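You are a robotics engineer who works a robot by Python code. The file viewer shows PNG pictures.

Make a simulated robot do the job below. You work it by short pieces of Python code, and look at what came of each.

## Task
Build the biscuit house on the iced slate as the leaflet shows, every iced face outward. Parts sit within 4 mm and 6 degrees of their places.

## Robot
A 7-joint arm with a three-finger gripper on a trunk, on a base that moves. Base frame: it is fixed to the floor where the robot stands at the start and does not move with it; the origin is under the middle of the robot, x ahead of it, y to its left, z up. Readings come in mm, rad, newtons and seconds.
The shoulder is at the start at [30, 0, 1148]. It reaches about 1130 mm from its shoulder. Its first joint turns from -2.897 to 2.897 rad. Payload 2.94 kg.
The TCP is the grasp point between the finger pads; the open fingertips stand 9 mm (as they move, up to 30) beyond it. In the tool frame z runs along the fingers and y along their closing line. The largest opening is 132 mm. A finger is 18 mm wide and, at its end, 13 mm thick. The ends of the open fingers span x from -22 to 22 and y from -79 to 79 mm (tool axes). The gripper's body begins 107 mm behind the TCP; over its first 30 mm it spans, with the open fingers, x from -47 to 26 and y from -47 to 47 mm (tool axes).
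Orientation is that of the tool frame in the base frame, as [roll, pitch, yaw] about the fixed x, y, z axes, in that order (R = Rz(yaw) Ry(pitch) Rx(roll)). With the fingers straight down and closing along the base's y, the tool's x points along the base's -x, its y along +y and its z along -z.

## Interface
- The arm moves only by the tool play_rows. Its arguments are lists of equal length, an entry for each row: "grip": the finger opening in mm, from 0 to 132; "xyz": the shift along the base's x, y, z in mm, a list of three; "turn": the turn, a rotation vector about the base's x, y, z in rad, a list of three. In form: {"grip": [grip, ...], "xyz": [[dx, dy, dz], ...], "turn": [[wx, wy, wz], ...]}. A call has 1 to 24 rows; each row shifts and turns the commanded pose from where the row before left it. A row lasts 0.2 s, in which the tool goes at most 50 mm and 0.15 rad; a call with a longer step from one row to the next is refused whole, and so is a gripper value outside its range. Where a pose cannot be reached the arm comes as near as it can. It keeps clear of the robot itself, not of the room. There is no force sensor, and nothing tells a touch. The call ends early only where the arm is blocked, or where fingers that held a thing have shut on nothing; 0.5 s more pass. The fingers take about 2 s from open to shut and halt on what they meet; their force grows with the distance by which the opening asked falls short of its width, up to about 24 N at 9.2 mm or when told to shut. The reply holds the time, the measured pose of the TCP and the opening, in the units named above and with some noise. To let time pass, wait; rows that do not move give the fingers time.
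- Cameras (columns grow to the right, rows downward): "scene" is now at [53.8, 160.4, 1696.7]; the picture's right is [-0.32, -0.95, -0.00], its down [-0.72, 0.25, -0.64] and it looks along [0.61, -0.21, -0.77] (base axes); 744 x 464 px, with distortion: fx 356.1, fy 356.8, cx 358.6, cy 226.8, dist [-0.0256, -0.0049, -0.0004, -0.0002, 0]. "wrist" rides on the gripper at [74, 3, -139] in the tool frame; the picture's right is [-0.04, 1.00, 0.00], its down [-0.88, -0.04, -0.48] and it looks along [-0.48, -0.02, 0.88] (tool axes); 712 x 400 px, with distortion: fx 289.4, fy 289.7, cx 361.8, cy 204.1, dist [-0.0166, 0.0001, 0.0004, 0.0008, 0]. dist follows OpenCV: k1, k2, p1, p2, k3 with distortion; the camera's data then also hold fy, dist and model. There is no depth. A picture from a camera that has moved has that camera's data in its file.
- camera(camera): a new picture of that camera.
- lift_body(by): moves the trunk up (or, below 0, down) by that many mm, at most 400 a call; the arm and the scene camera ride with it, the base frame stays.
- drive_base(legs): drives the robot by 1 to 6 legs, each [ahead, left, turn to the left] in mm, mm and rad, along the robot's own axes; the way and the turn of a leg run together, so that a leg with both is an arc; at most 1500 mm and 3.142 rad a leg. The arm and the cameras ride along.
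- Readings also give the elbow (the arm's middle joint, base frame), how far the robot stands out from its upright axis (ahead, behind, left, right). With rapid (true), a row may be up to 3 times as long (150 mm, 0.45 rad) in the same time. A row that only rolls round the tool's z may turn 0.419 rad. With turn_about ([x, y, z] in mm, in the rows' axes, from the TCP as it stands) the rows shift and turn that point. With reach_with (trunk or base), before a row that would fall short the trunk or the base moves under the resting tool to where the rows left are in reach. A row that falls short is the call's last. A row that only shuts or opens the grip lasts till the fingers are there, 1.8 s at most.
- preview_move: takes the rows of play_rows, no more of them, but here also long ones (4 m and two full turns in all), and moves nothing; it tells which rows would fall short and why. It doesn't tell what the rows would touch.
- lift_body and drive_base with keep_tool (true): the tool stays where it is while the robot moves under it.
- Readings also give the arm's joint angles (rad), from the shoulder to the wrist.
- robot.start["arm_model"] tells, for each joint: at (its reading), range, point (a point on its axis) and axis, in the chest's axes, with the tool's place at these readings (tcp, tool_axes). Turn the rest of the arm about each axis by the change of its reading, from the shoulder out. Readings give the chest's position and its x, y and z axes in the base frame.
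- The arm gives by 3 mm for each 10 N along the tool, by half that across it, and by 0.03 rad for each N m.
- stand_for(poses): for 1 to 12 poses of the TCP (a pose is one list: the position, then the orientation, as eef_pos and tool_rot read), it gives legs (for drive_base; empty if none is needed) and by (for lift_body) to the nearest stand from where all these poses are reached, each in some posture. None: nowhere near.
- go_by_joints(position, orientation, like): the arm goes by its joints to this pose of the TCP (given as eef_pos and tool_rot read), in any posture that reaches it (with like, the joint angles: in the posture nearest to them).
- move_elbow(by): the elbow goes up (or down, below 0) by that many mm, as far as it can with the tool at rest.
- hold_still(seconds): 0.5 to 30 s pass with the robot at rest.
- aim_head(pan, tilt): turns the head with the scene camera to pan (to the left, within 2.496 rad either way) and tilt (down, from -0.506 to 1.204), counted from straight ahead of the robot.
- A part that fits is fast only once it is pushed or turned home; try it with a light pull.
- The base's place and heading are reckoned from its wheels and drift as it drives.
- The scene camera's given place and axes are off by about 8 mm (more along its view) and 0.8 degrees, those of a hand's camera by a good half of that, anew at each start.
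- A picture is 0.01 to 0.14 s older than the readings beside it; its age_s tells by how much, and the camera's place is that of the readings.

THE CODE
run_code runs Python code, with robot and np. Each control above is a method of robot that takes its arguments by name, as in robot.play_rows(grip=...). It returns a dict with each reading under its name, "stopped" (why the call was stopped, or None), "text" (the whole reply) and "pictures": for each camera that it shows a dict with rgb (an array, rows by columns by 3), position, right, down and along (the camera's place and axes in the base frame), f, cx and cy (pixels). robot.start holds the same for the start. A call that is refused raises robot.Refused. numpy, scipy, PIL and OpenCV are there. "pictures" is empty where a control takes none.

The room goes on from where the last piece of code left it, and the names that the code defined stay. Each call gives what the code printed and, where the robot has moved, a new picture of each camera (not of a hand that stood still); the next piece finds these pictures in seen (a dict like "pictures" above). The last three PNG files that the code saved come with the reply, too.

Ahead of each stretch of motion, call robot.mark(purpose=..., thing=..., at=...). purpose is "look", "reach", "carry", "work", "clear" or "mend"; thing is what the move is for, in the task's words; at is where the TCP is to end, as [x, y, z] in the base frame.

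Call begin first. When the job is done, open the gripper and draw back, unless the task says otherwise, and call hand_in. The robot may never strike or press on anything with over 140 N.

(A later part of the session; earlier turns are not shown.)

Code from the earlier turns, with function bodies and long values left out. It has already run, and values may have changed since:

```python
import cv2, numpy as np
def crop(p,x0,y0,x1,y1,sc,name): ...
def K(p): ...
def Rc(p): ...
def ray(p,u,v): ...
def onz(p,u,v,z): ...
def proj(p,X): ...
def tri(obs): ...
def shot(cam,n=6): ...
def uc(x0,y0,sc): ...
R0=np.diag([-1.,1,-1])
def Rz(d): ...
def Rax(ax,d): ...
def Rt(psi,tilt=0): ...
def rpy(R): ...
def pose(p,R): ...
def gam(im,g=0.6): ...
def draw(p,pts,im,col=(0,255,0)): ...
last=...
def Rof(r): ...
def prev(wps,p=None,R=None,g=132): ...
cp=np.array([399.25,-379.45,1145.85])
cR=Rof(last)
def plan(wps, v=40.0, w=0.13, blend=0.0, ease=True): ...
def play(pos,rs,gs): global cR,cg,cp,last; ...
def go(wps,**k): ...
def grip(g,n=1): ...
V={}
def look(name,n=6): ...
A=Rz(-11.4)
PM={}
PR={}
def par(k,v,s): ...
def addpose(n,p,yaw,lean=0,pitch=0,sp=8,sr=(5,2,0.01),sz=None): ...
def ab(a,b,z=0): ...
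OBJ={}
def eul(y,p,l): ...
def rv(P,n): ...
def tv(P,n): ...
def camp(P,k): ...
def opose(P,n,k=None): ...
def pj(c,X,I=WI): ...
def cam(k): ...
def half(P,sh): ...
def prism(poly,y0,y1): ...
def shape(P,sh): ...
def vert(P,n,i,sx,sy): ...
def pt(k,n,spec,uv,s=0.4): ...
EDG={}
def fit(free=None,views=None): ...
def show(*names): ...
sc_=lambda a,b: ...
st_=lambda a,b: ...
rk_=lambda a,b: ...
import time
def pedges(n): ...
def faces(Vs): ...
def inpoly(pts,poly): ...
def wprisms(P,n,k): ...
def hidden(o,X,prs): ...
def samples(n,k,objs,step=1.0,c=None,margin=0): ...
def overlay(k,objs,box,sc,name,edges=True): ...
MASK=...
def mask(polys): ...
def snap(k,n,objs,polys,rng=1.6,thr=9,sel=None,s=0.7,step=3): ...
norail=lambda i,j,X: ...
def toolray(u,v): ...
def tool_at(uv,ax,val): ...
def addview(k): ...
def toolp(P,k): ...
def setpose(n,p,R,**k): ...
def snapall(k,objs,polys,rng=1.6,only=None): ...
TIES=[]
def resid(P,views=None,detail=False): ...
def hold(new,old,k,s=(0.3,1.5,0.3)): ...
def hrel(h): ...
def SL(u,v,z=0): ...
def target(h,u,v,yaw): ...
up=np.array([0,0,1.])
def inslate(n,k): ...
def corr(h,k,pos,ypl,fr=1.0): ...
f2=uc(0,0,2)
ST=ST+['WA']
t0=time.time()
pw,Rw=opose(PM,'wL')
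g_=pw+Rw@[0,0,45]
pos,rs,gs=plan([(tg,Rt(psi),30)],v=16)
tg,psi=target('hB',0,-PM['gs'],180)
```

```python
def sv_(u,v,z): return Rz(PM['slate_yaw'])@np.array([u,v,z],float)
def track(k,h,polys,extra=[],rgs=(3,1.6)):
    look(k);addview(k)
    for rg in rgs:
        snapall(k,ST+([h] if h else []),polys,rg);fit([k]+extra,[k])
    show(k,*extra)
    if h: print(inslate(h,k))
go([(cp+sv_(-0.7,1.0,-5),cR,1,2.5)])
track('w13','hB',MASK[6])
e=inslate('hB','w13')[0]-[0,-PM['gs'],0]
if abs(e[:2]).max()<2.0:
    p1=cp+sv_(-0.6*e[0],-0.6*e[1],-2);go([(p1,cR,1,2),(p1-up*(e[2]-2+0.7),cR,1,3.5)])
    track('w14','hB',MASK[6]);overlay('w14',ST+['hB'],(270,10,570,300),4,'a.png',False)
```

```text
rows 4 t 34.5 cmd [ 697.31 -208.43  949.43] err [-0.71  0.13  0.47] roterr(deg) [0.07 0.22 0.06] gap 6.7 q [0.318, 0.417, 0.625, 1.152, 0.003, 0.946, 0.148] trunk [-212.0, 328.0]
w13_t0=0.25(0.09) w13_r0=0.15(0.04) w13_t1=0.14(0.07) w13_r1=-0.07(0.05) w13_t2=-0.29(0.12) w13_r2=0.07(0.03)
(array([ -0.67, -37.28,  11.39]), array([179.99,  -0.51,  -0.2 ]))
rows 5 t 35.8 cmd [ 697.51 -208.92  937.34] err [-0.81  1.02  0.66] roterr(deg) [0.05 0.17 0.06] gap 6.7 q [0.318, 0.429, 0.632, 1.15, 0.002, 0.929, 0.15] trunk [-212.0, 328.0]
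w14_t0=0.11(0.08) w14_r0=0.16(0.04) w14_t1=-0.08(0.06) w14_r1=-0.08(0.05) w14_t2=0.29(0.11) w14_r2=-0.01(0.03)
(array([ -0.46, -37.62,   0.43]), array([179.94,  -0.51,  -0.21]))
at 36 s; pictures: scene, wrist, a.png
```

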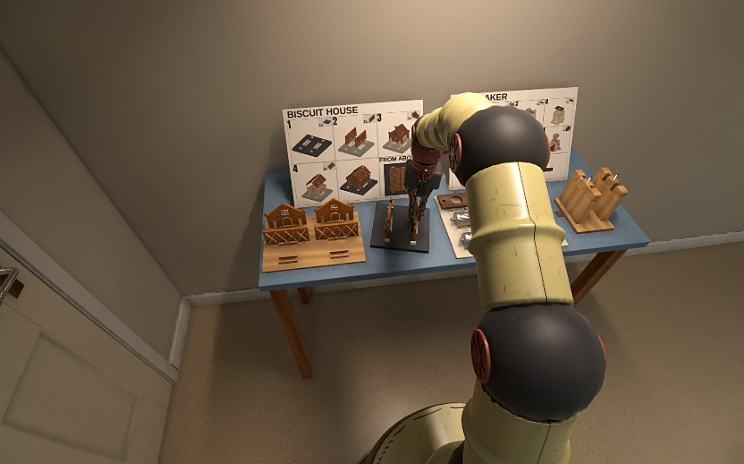

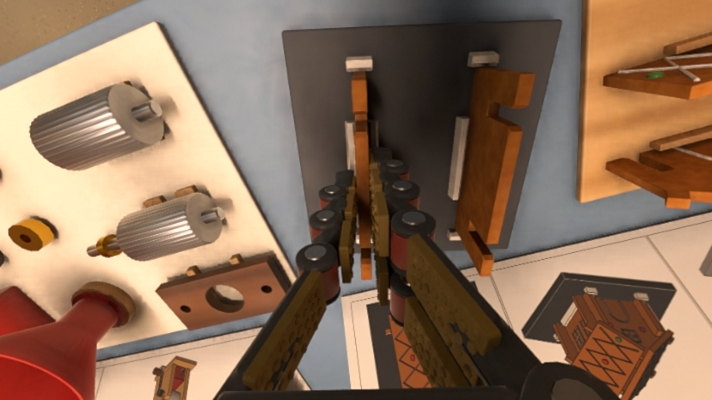

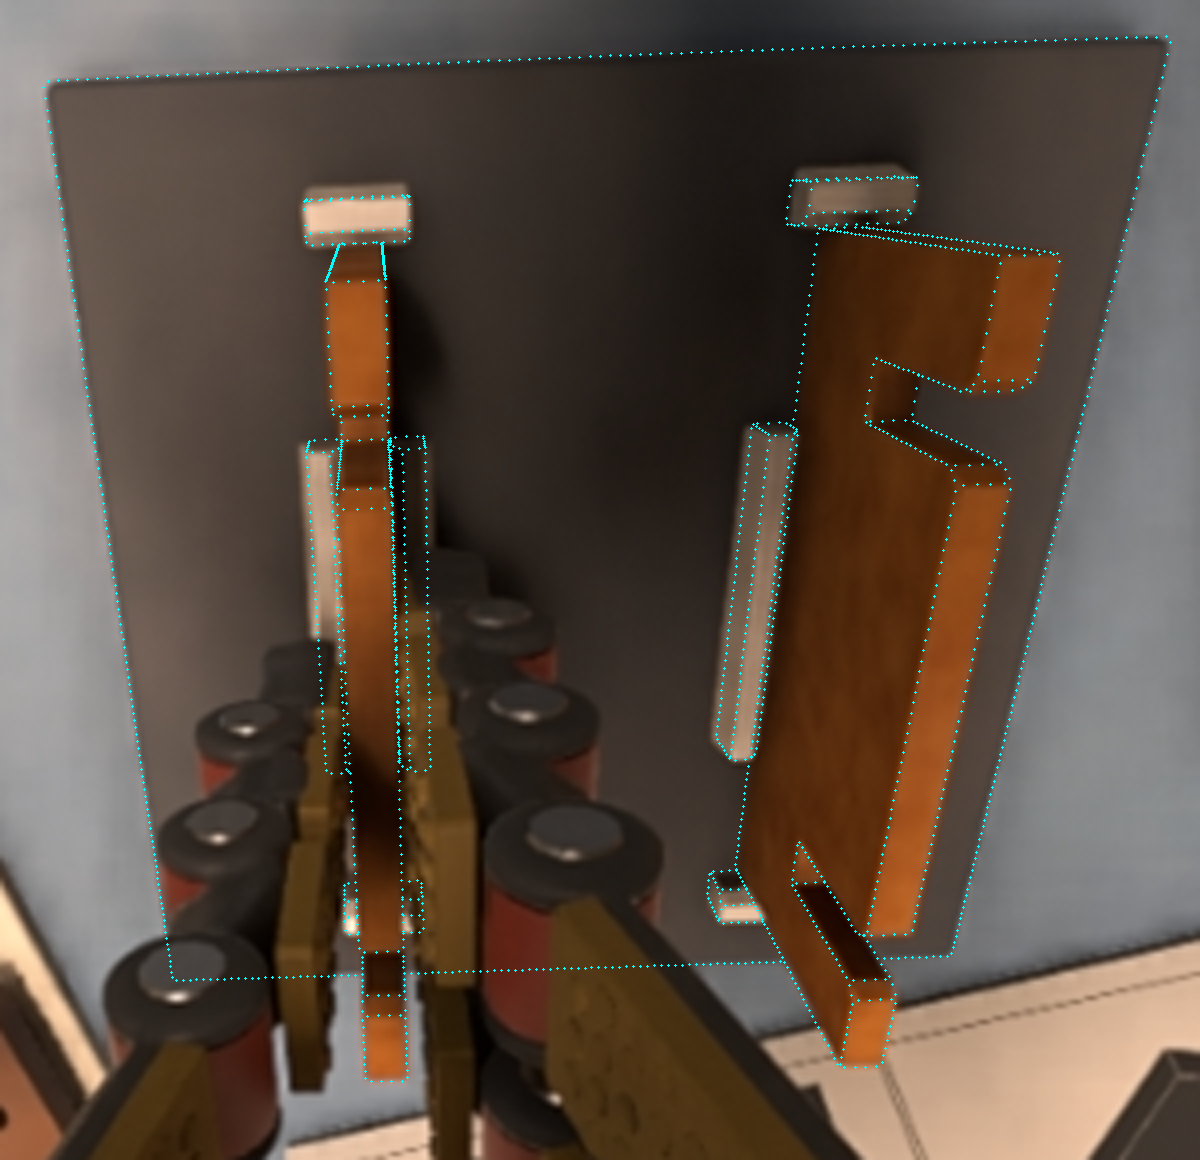

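```python
c7=cam('w7');print('leaflet bottom a',onz(c7,272,286,860)@A,onz(c7,700,187,860)@A,'table edge',onz(cam('w10'),272,40,860)@A)
robot.mark(purpose='clear',thing='second side wall biscuit',at=(cp+up*60).tolist())
grip(30);look('w15')
pw,Rw=opose(PM,'gR');g_=pw+Rw@[0,0,72];tg=np.array([g_[0],g_[1],957.5]);psi=PM['gR_yaw']-180
robot.mark(purpose='reach',thing='first gable biscuit',at=tg.tolist())
go([(cp+up*72,cR,30,28),(tg+up*58,Rt(psi),30,40),(tg+up*30,Rt(psi),30,20),(tg,Rt(psi),30,12)],w=0.14,blend=0.4)
OBJ['WB']=('wall','slate');addpose('WB',[-0.4,-37.7,0],180,sp=1,sr=(0.7,1.5,0.01),sz=0.1);ST.append('WB')
addview('w15')
for rg in(3,1.6): snapall('w15',ST,MASK[30],rg);fit(['w15','WA','WB'],['w15','w14','w12','w9'])
show('WA','WB')
track('w16',None,MASK[30])
def intool(n,k,X):
    p,R=opose(PM,n,k);tp,tR=toolp(PM,k);return (tR@R0).T@(p+R@np.array(X,float)-tp)
print(intool('gR','w16',[0,0,72]));overlay('w16',ST,(150,0,560,400),3,'a.png',False)
```

```text
leaflet bottom a [ 858.86 -134.41  860.  ] [863.72 283.26 860.  ] table edge [589.18 390.04 860.  ]
rows 1 t 36.8 cmd [ 697.51 -208.92  937.34] err [-1.21  2.22  0.76] roterr(deg) [0.07 0.22 0.06] gap 30.0 q [0.318, 0.431, 0.63, 1.148, 0.002, 0.929, 0.148] trunk [-212.0, 328.0]
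rows 17 t 41.2 cmd [802.3    6.02 957.5 ] err [0.4  0.88 0.9 ] roterr(deg) [-0.05  0.03  0.1 ] gap 30.0 q [-0.007, 0.632, 0.485, 0.941, 0.002, 1.079, 1.775] trunk [-212.0, 328.0]
WA_x=0.01(0.06) WA_y=39.15(0.21) WA_z=0.02(0.08) WA_yaw=-0.07(0.05) WA_lean=0.54(0.21) WA_pitch=0.00(0.00)
WB_x=0.13(0.15) WB_y=-37.72(0.37) WB_z=0.00(0.10) WB_yaw=180.06(0.09) WB_lean=0.10(0.37) WB_pitch=0.00(0.00)
w16_t0=-0.29(0.05) w16_r0=-0.13(0.04) w16_t1=0.21(0.14) w16_r1=0.15(0.04) w16_t2=-0.45(0.12) w16_r2=0.03(0.02)
[ -0.55  -0.59 -19.91]
at 41 s; pictures: scene, wrist, a.png
```

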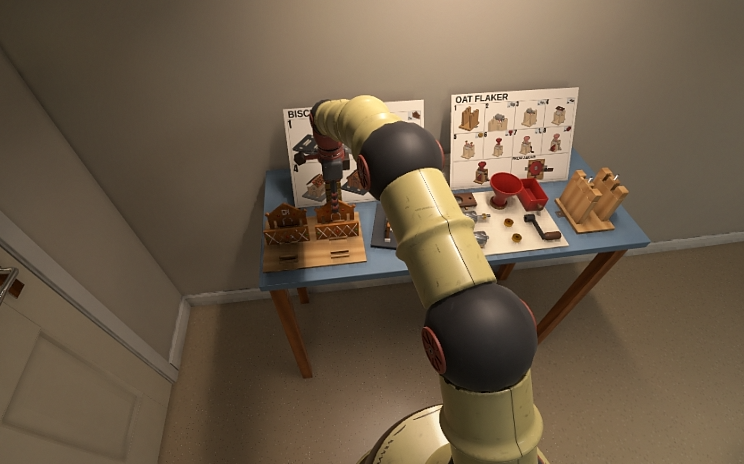

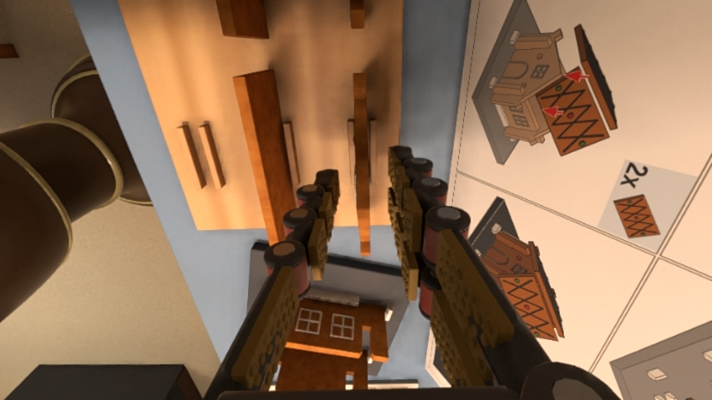

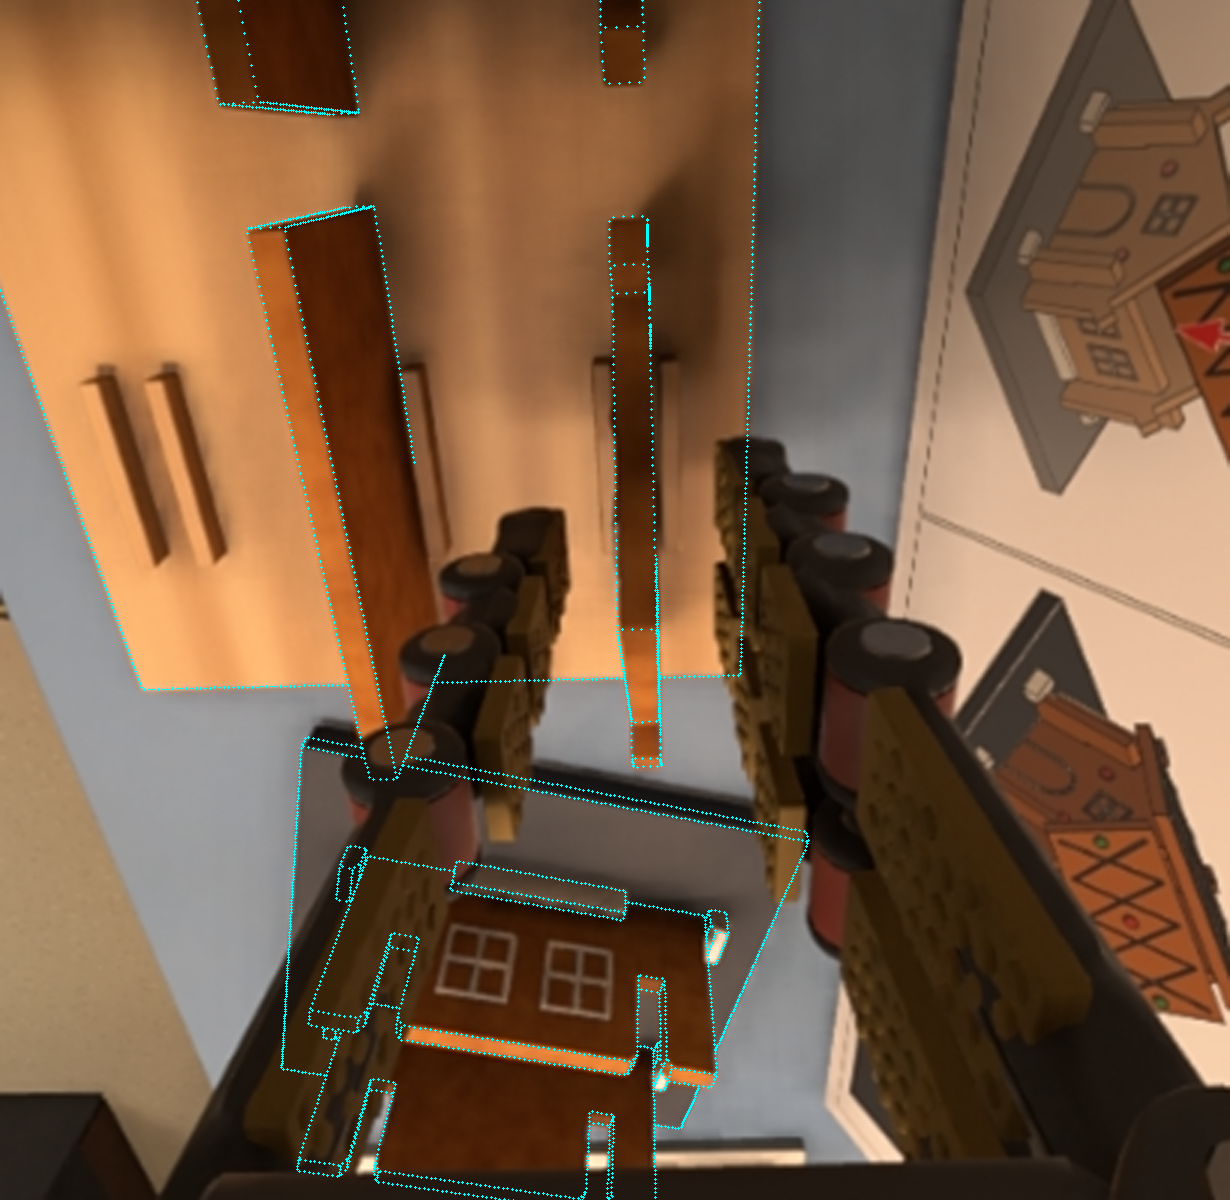

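```python
grip(1.0);look('w17');addview('w17');ST.remove('gR');hold('hC','gR','w17');par('hC_lean',0,0.7);PM['hC_y']=0
for rg in(2.5,1.6):
    snapall('w17',ST+['hC'],MASK[6],rg);fit(['w17','hC'],['w17'])
show('w17','hC')
assert 5<last['finger_gap']<8.5
tg,psi=target('hC',-PM['ws'],0.3,90);print(tg,psi)
robot.mark(purpose='carry',thing='first gable biscuit',at=tg.tolist())
go([(cp+up*18,cR,1,14),(cp+up*92,cR,1,32),(tg+up*90,Rt(psi),1,36),(tg+up*69,Rt(psi),1,11)],w=0.14,blend=0.5)
q=look('w18');addview('w18')
for rg in(3,1.6,1.6):
    snapall('w18',ST+['hC'],MASK[6],rg);fit(['w18','hC'],['w17','w18'])
show('w18','hC');print(inslate('hC','w18'));overlay('w18',ST+['hC'],(270,10,570,300),4,'a.png',False)
S=shot('scene');crop(S,340,170,460,270,8,'b.png')
```

```text
rows 1 t 42.4 cmd [802.3    6.02 957.5 ] err [-0.1   1.48  2.2 ] roterr(deg) [-0.09  0.11  0.1 ] gap 6.7 q [-0.007, 0.632, 0.485, 0.941, 0.0, 1.079, 1.775] trunk [-212.0, 328.0]
w17_t0=0.22(0.07) w17_r0=-0.07(0.04) w17_t1=-0.53(0.13) w17_r1=0.21(0.04) w17_t2=-1.55(0.14) w17_r2=0.08(0.02)
hC_x=-0.93(0.24) hC_y=-0.44(0.37) hC_z=-91.39(0.30) hC_yaw=180.08(0.09) hC_lean=0.17(0.30) hC_pitch=-0.02(0.20)
[ 677.83 -158.01  962.63] -116.87416593687125
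rows 13 t 46.1 cmd [ 677.83 -158.01 1031.63] err [0.97 2.31 1.57] roterr(deg) [0.02 0.03 0.01] gap 6.7 q [0.251, 0.274, 0.571, 1.262, 0.002, 1.031, 1.789] trunk [-212.0, 328.0]
w18_t0=-0.09(0.18) w18_r0=-0.13(0.06) w18_t1=-0.57(0.15) w18_r1=0.14(0.06) w18_t2=-0.34(0.20) w18_r2=0.03(0.05)
hC_x=-0.90(0.21) hC_y=-0.10(0.27) hC_z=-91.42(0.25) hC_yaw=180.00(0.07) hC_lean=-0.12(0.22) hC_pitch=-0.03(0.17)
(array([-39.18,   0.29,  69.41]), array([89.95,  0.18,  0.01]))
at 46 s; pictures: scene, wrist, a.png, b.png
```

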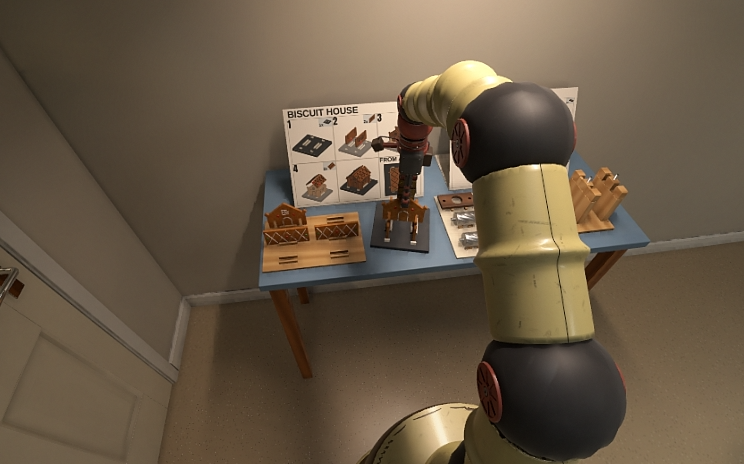

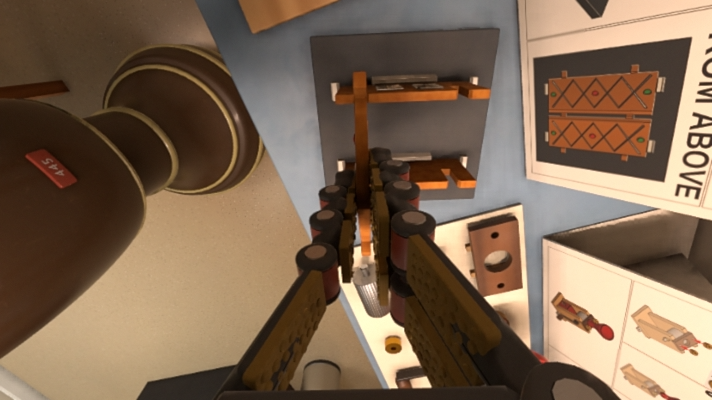

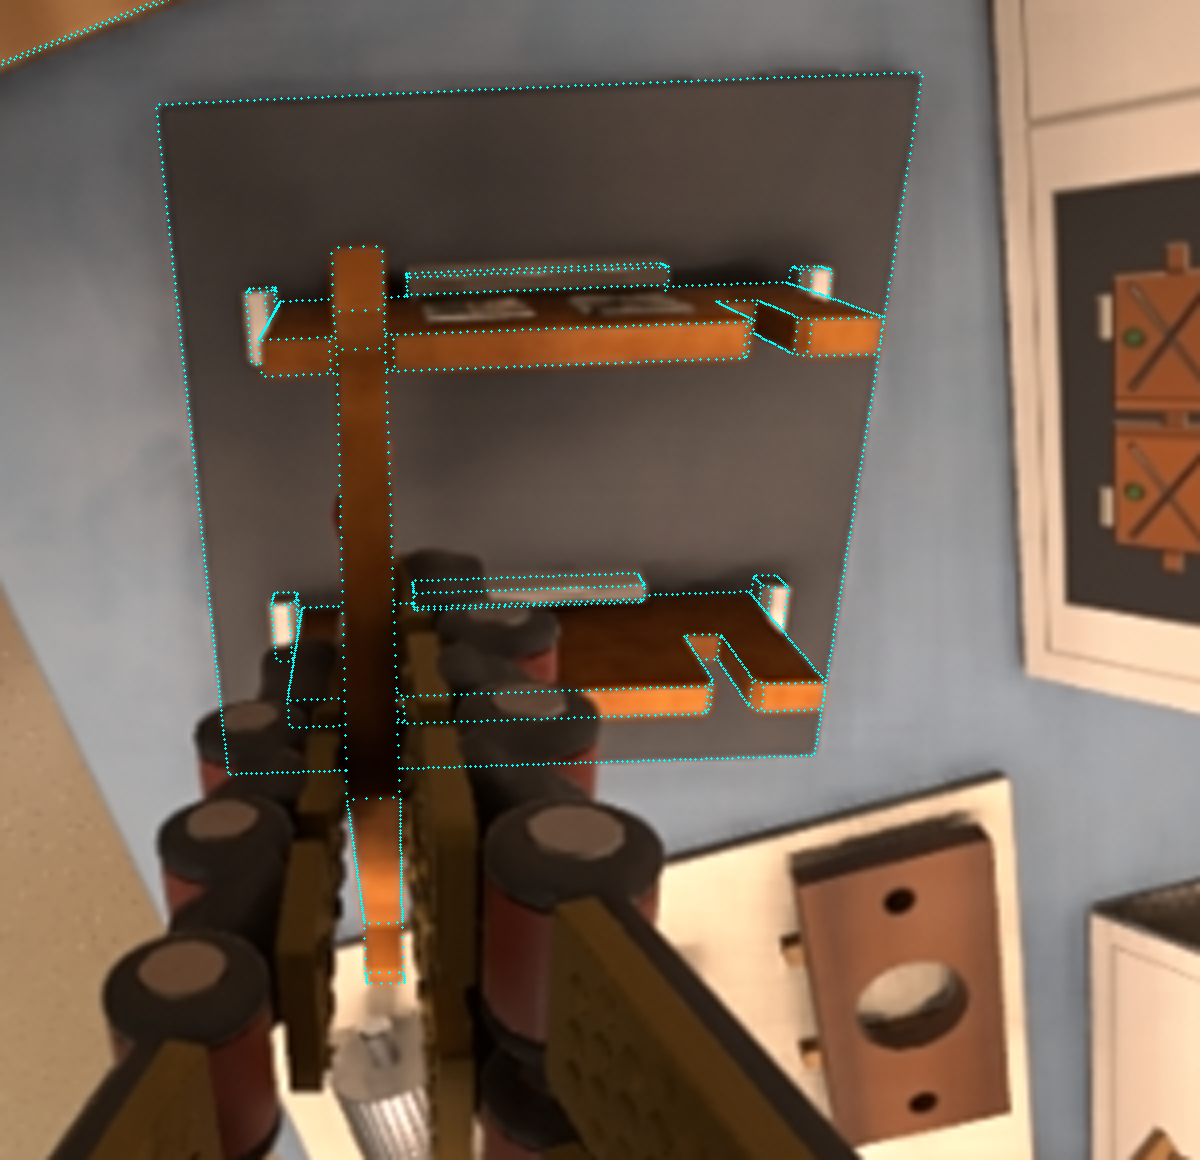

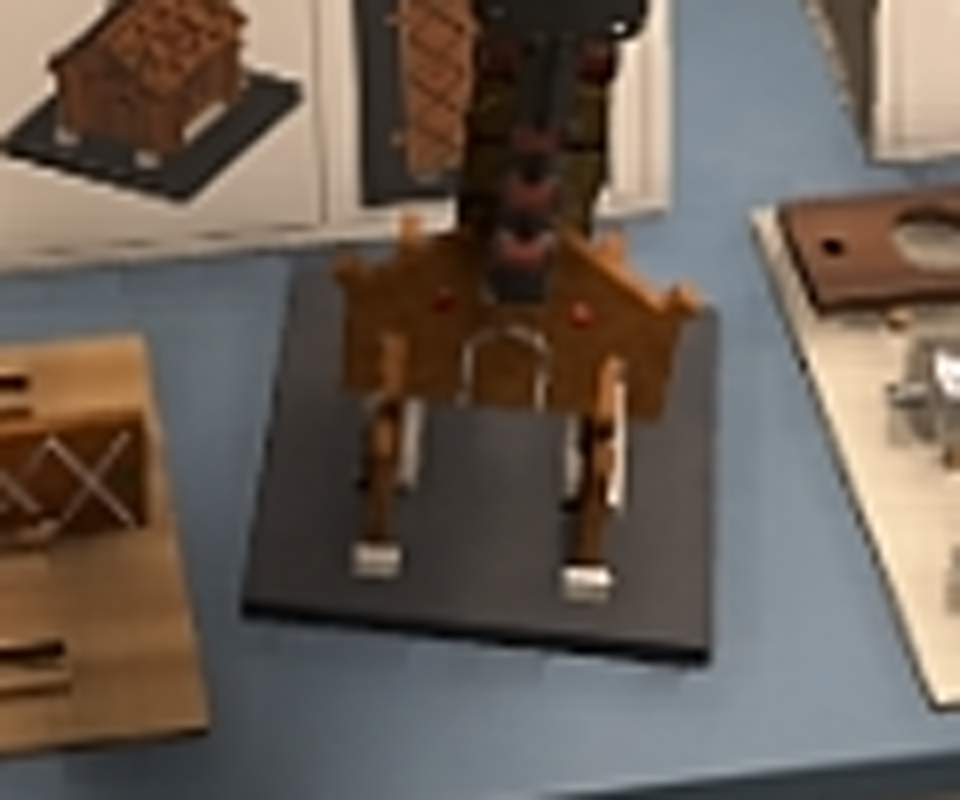

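```python
robot.mark(purpose='carry',thing='first gable biscuit',at=tg.tolist())
p1=cp+sv_(-0.7,0.2,-5);go([(p1,cR,1,3),(p1-up*10,cR,1,4),(p1-up*30,cR,1,6)])
track('w19','hC',MASK[6])
e=inslate('hC','w19')[0]-[-PM['ws'],0.4,0]
def same(k1,k2,box=(345,60,380,270)):
    x0,y0,x1,y1=box;return np.hstack([V[k]['rgb'][y0:y1,x0:x1] for k in(k1,k2)])
if abs(e[:2]).max()<1.6 and e[2]<36:
    p1=cp+sv_(-0.6*e[0],-0.6*e[1],-3);go([(p1,cR,1,3),(p1-up*8,cR,1,4),(p1-up*(e[2]-8),cR,1,6),(p1-up*(e[2]-3+0.8),cR,1,3)])
    OBJ['hC2']=('gable','tool');setpose('hC2',*hrel('hC'),sp=1.5,sr=(1,1,1))
    track('w20','hC2',MASK[6],['hC2']);overlay('w20',ST+['hC2'],(270,0,600,300),4,'a.png',False)
S=shot('scene');crop(S,340,170,460,270,8,'b.png')
```

```text
rows 9 t 48.2 cmd [ 677.29 -157.52  996.63] err [-0.49  1.12  1.77] roterr(deg) [0.02 0.03 0.01] gap 6.7 q [0.251, 0.298, 0.6, 1.271, 0.003, 0.97, 1.789] trunk [-212.0, 328.0]
w19_t0=0.48(0.14) w19_r0=-0.12(0.05) w19_t1=-0.32(0.11) w19_r1=0.08(0.06) w19_t2=-0.32(0.17) w19_r2=0.06(0.04)
(array([-40.1 ,   0.08,  34.29]), array([89.98,  0.14,  0.01]))
rows 9 t 50.1 cmd [ 677.4  -157.36  961.54] err [1.2  2.26 2.16] roterr(deg) [ 0.02  0.03 -0.1 ] gap 6.7 q [0.248, 0.33, 0.625, 1.272, 0.002, 0.913, 1.792] trunk [-212.0, 328.0]
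w20_t0=-0.20(0.10) w20_r0=-0.12(0.05) w20_t1=-0.47(0.08) w20_r1=0.08(0.06) w20_t2=0.60(0.15) w20_r2=0.15(0.04)
hC2_x=-0.74(0.52) hC2_y=-0.28(0.41) hC2_z=-91.58(0.59) hC2_yaw=-180.04(0.09) hC2_lean=0.08(0.33) hC2_pitch=0.03(0.37)
(array([-40.49,   0.81,   0.54]), array([89.95,  0.21,  0.22]))
at 50 s; pictures: scene, wrist, a.png, b.png
```

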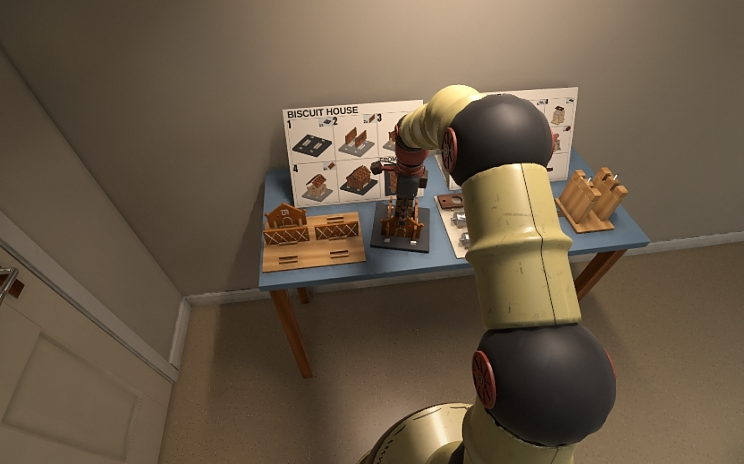

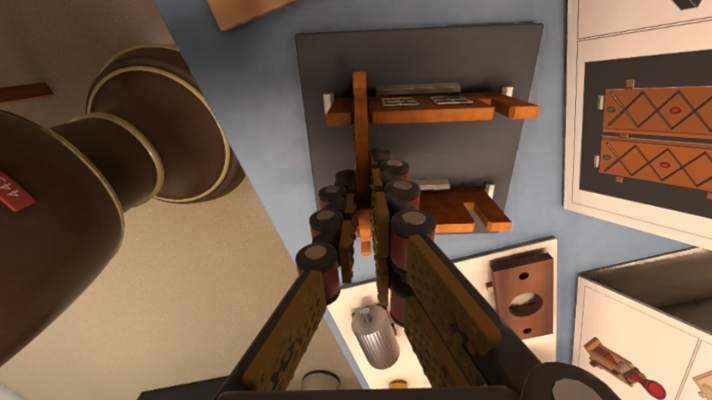

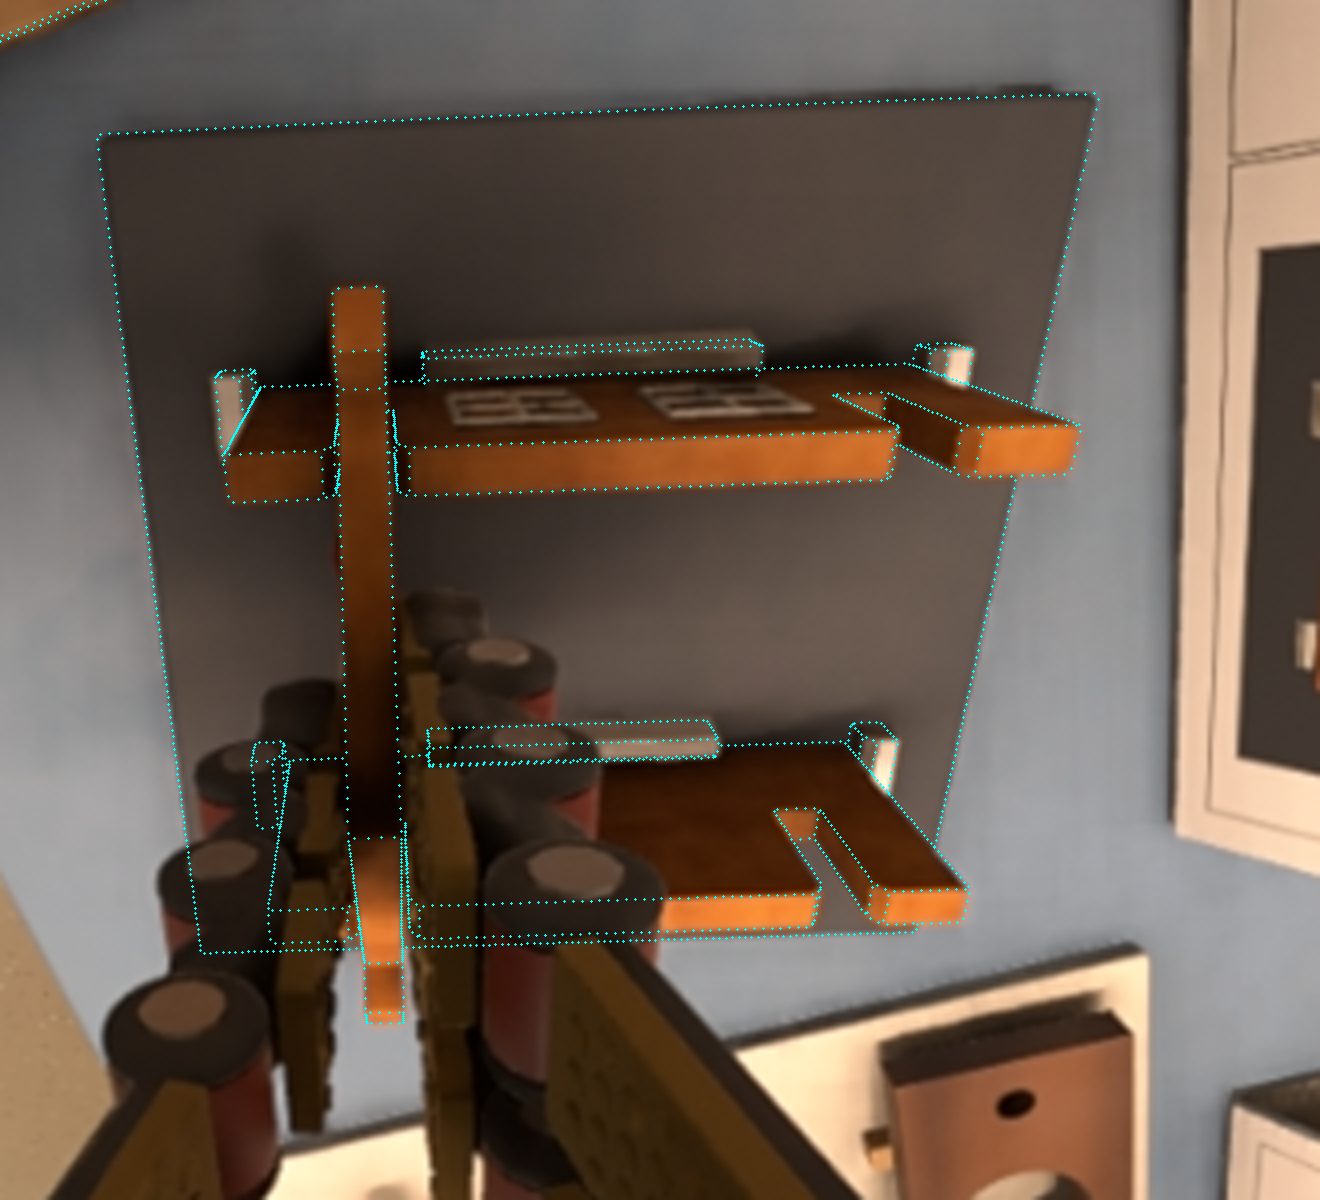

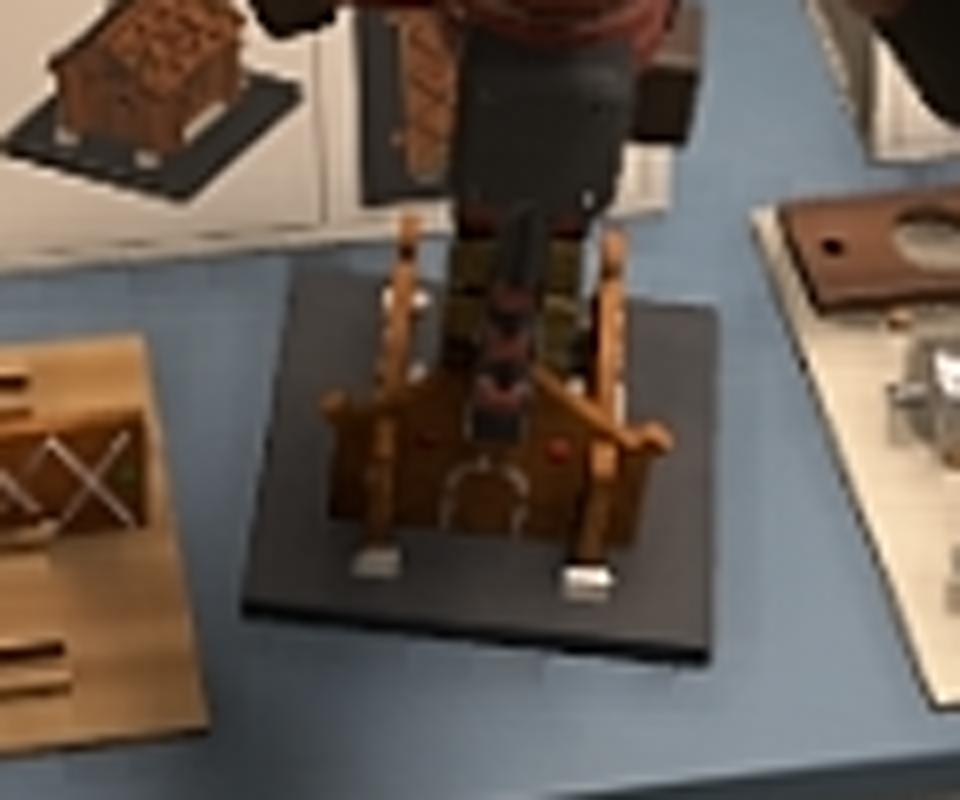

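```python
robot.mark(purpose='clear',thing='first gable biscuit',at=(cp+up*55).tolist())
grip(30);look('w21')
pw,Rw=opose(PM,'gL');g_=pw+Rw@[0,0,72];tg=np.array([g_[0],g_[1],957.5]);psi=PM['gL_yaw']-180
robot.mark(purpose='reach',thing='second gable biscuit',at=tg.tolist())
go([(cp+up*58,cR,30,22),(tg+up*60,Rt(psi),30,42),(tg+up*30,Rt(psi),30,20),(tg,Rt(psi),30,12)],w=0.14,blend=0.4)
OBJ['GN']=('gable','slate');addpose('GN',[-40.3,0.6,0],90,sp=1,sr=(0.7,1.5,0.01),sz=0.5);ST.append('GN')
addview('w21')
for rg in(3,1.6): snapall('w21',ST,MASK[30],rg);fit(['w21','GN'],['w21'])
show('GN')
track('w22',None,MASK[30])
print(intool('gL','w22',[0,0,72]));overlay('w22',ST,(150,0,560,400),3,'a.png',False)
```

```text
rows 1 t 51.1 cmd [ 677.4  -157.36  961.54] err [0.7  1.96 1.06] roterr(deg) [-0.04  0.18  0.01] gap 29.8 q [0.248, 0.332, 0.625, 1.271, 0.0, 0.911, 1.794] trunk [-212.0, 328.0]
rows 16 t 54.9 cmd [831.09 146.98 957.5 ] err [-0.89  3.12  1.6 ] roterr(deg) [ 0.07  0.08 -0.24] gap 29.8 q [-0.19, 0.792, 0.37, 0.808, 0.003, 1.166, 1.965] trunk [-212.0, 328.0]
GN_x=-40.57(0.32) GN_y=1.08(0.23) GN_z=0.27(0.40) GN_yaw=89.92(0.10) GN_lean=0.31(0.25) GN_pitch=0.00(0.00)
w22_t0=0.29(0.05) w22_r0=-0.13(0.03) w22_t1=0.30(0.09) w22_r1=0.04(0.04) w22_t2=-0.86(0.14) w22_r2=-0.02(0.02)
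[  1.71   0.52 -19.95]
at 55 s; pictures: scene, wrist, a.png
```

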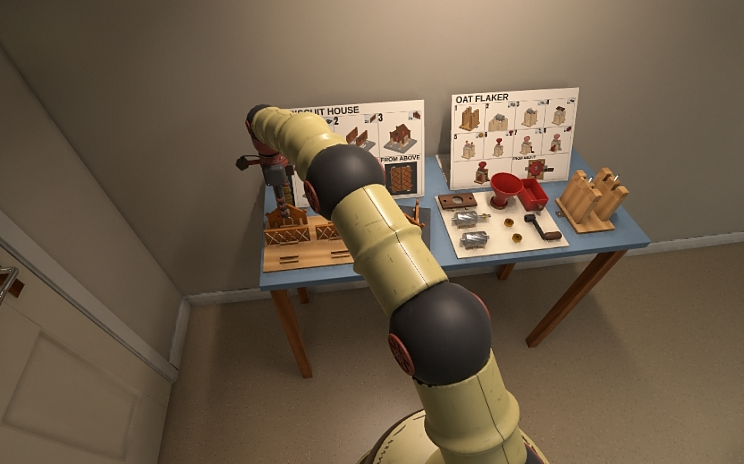

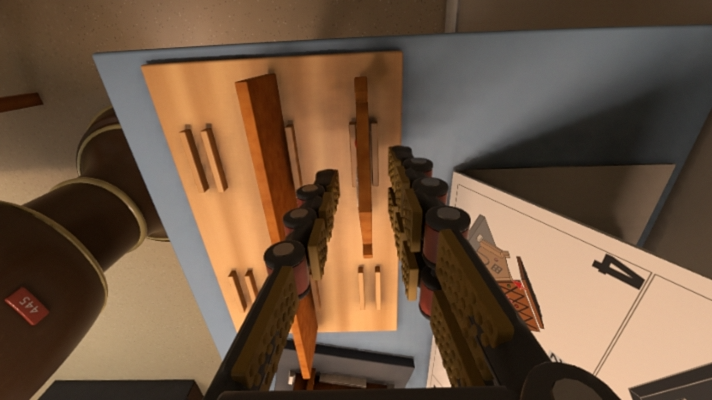

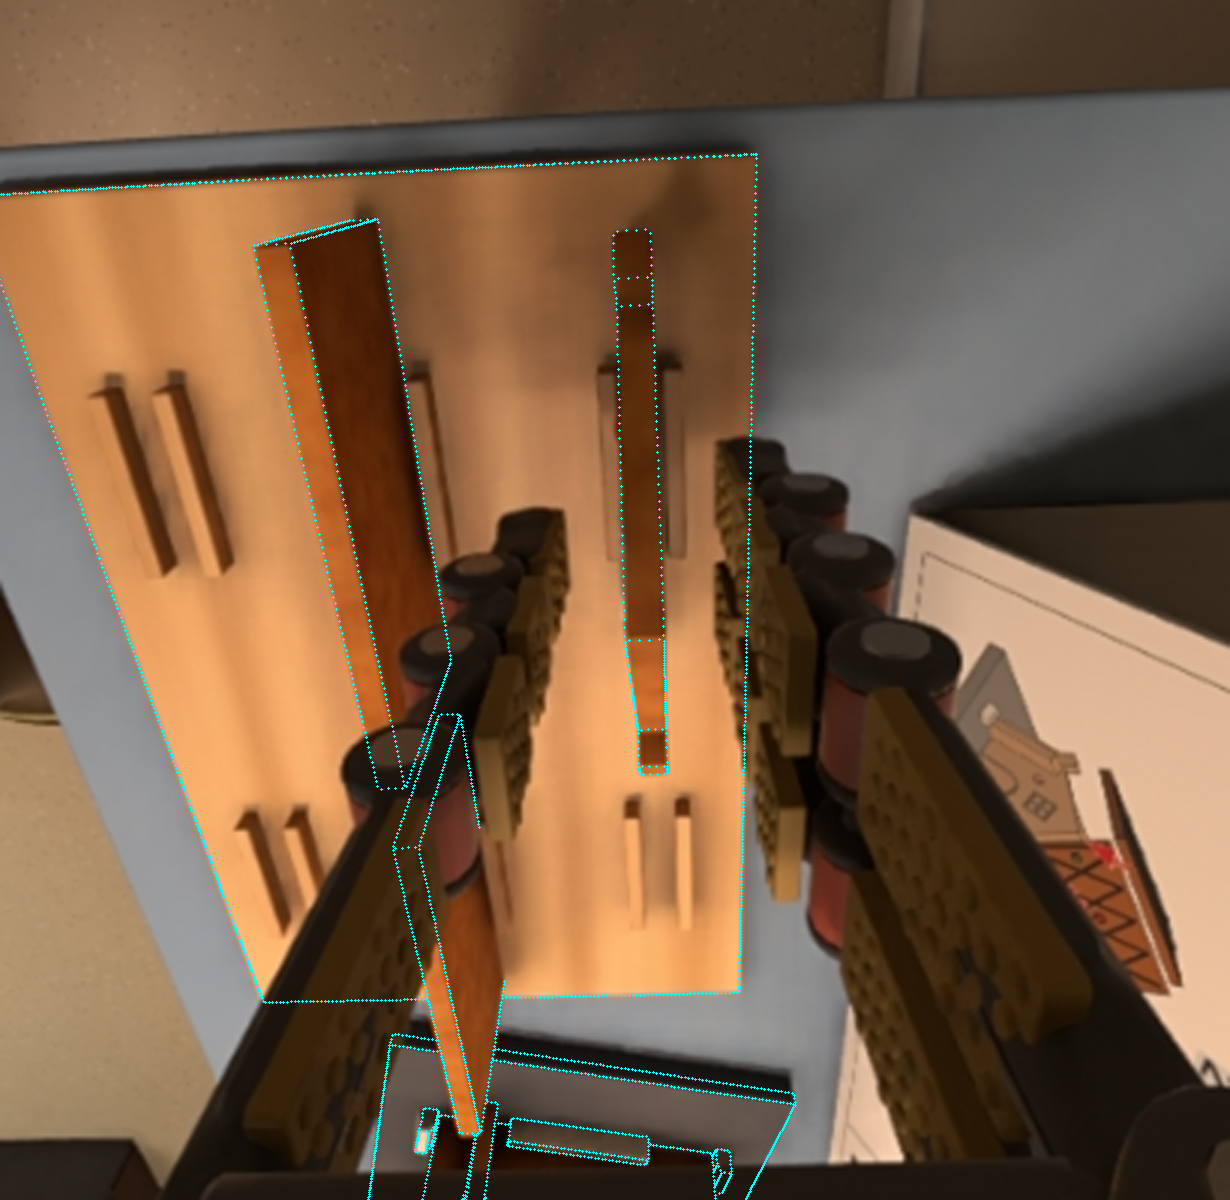

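```python
grip(1.0);look('w23');addview('w23');ST.remove('gL');hold('hD','gL','w23');par('hD_lean',0,0.7);PM['hD_y']=0
for rg in(2.5,1.6):
    snapall('w23',ST+['hD'],MASK[6],rg);fit(['w23','hD'],['w23'])
show('w23','hD')
assert 5<last['finger_gap']<8.5
tg,psi=target('hD',PM['ws'],0.6,-90);psi=(psi+180)%360-180;print(tg,psi)
robot.mark(purpose='carry',thing='second gable biscuit',at=tg.tolist())
p1=cp+up*92;p2=tg+up*92;pm=(p1+p2)/2-ab(20,0)
go([(cp+up*18,cR,1,14),(p1,cR,1,32),(pm,Rt((psi-101.5)/2),1,36),(p2,Rt(psi),1,36),(tg+up*69,Rt(psi),1,11)],w=0.146,blend=0.5)
q=look('w24');addview('w24')
for rg in(3,1.6,1.6):
    snapall('w24',ST+['hD'],MASK[6],rg);fit(['w24','hD','GN'],['w21','w23','w24'])
show('w24','hD','GN');print(inslate('hD','w24'));overlay('w24',ST+['hD'],(270,10,570,300),4,'a.png',False)
S=shot('scene');crop(S,340,150,460,260,8,'b.png')
```

```text
rows 1 t 56.7 cmd [831.09 146.98 957.5 ] err [-1.69  1.02  1.6 ] roterr(deg) [-0.02  0.21  0.16] gap 7.1 q [-0.188, 0.791, 0.372, 0.81, 0.002, 1.166, 1.957] trunk [-212.0, 328.0]
w23_t0=0.45(0.07) w23_r0=-0.01(0.04) w23_t1=0.09(0.10) w23_r1=0.04(0.04) w23_t2=-0.92(0.17) w23_r2=-0.04(0.03)
hD_x=-0.28(0.29) hD_y=0.27(0.35) hD_z=-92.20(0.33) hD_yaw=179.85(0.10) hD_lean=-0.51(0.28) hD_pitch=-0.08(0.30)
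[ 749.87 -192.7   963.44] 63.35069449044005
rows 27 t 63.7 cmd [ 749.87 -192.7  1032.44] err [-0.07  1.4   1.36] roterr(deg) [-0.09 -0.06 -0.29] gap 6.9 q [0.271, 0.496, 0.473, 1.023, -0.002, 1.145, -1.37] trunk [-212.0, 328.0]
w24_t0=-0.83(0.15) w24_r0=0.11(0.04) w24_t1=0.59(0.12) w24_r1=0.12(0.05) w24_t2=-0.68(0.19) w24_r2=-0.06(0.03)
hD_x=1.14(0.34) hD_y=0.25(0.10) hD_z=-92.17(0.28) hD_yaw=179.93(0.06) hD_lean=-0.42(0.09) hD_pitch=-0.16(0.26)
GN_x=-40.50(0.24) GN_y=1.23(0.13) GN_z=0.74(0.25) GN_yaw=89.90(0.07) GN_lean=0.23(0.19) GN_pitch=0.00(0.00)
(array([38.91,  2.53, 69.03]), array([-90.14,  -0.28,  -0.54]))
at 64 s; pictures: scene, wrist, a.png, b.png
```

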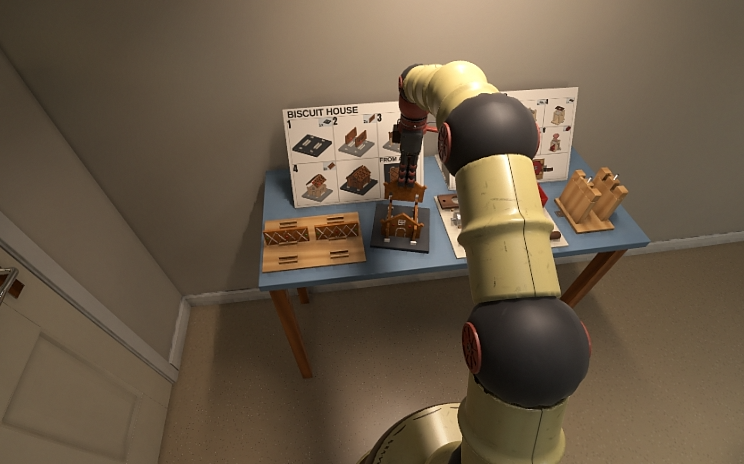

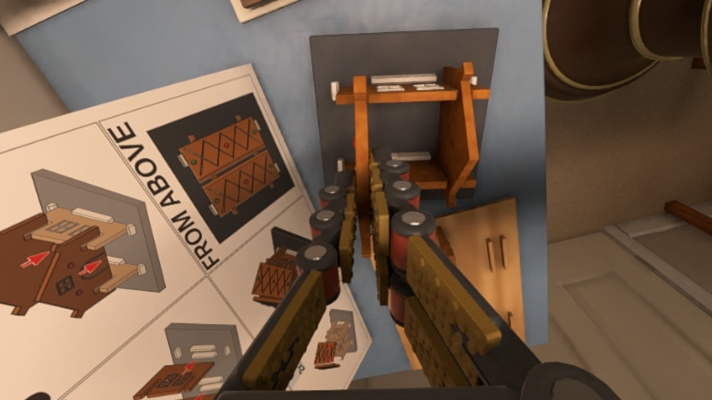

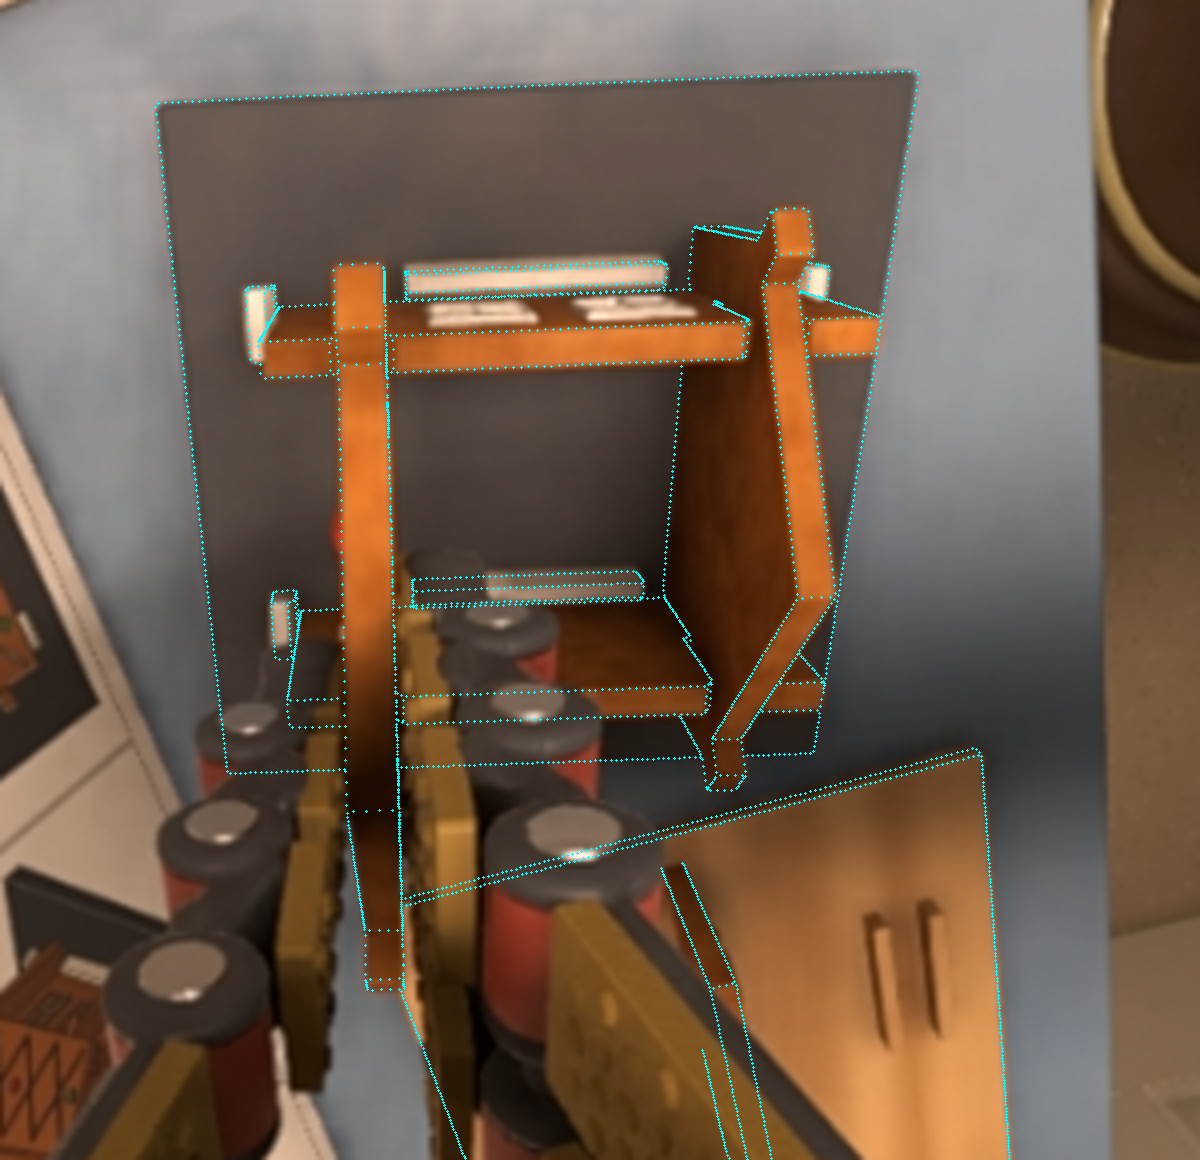

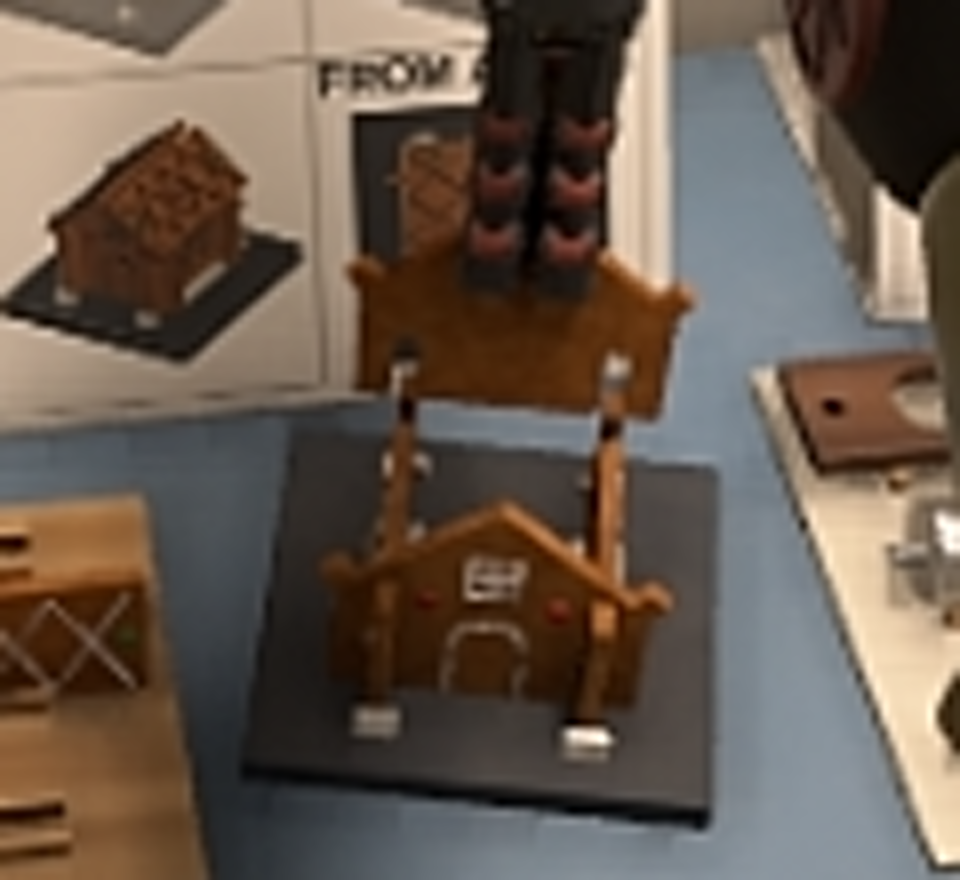

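```python
TIES[-1]=('hD','gL','w23',(2.0,1.5,0.3))
for k in['w23','w24']: snapall(k,ST+['hD'],MASK[6],only=['hD'])
fit(['w24','hD'],['w23','w24']);show('hD');e=inslate('hD','w24')[0]-[PM['ws'],0.6,0];print(e)
robot.mark(purpose='carry',thing='second gable biscuit',at=(cp-sv_(*e)).tolist())
p1=cp+sv_(-0.7*e[0],-0.6*e[1],-5);go([(p1,cR,1,3),(p1-up*10,cR,1,4),(p1-up*30,cR,1,6)])
track('w25','hD',MASK[6])
e=inslate('hD','w25')[0]-[PM['ws'],0.6,0]
if abs(e[:2]).max()<1.7 and e[2]<36:
    p1=cp+sv_(-0.6*e[0],-0.6*e[1],-3);go([(p1,cR,1,3),(p1-up*8,cR,1,4),(p1-up*(e[2]-8),cR,1,6),(p1-up*(e[2]-3+0.8),cR,1,3)])
    OBJ['hD2']=('gable','tool');setpose('hD2',*hrel('hD'),sp=1.5,sr=(1,1,1))
    track('w26','hD2',MASK[6],['hD2']);overlay('w26',ST+['hD2'],(270,0,600,300),4,'a.png',False)
S=shot('scene');crop(S,340,160,460,265,8,'b.png')
```

```text
hD_x=1.41(0.29) hD_y=0.25(0.08) hD_z=-92.13(0.26) hD_yaw=179.92(0.05) hD_lean=-0.42(0.07) hD_pitch=0.02(0.22)
[-1.14  2.2  69.07]
rows 9 t 65.8 cmd [ 749.99 -194.24  997.44] err [0.31 3.14 1.26] roterr(deg) [-0.09 -0.06 -0.29] gap 6.9 q [0.272, 0.52, 0.497, 1.03, -0.002, 1.089, -1.372] trunk [-212.0, 328.0]
w25_t0=-0.31(0.10) w25_r0=0.06(0.04) w25_t1=0.16(0.09) w25_r1=0.10(0.05) w25_t2=-0.56(0.13) w25_r2=-0.05(0.02)
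(array([40.05,  2.04, 34.02]), array([-90.15,  -0.12,  -0.54]))
rows 9 t 67.8 cmd [ 749.6  -195.01  962.62] err [1.5  1.81 1.48] roterr(deg) [-0.14 -0.16 -0.29] gap 6.9 q [0.274, 0.543, 0.522, 1.037, 0.0, 1.033, -1.375] trunk [-212.0, 328.0]
w26_t0=-1.20(0.07) w26_r0=0.09(0.03) w26_t1=-0.14(0.06) w26_r1=0.08(0.04) w26_t2=0.22(0.10) w26_r2=0.04(0.02)
hD2_x=1.34(0.77) hD2_y=-0.13(0.42) hD2_z=-91.95(0.86) hD2_yaw=179.95(0.12) hD2_lean=-0.08(0.32) hD2_pitch=-0.04(0.62)
(array([40.19,  0.14,  0.35]), array([-90.13,  -0.13,  -0.16]))
at 68 s; pictures: scene, wrist, a.png, b.png
```

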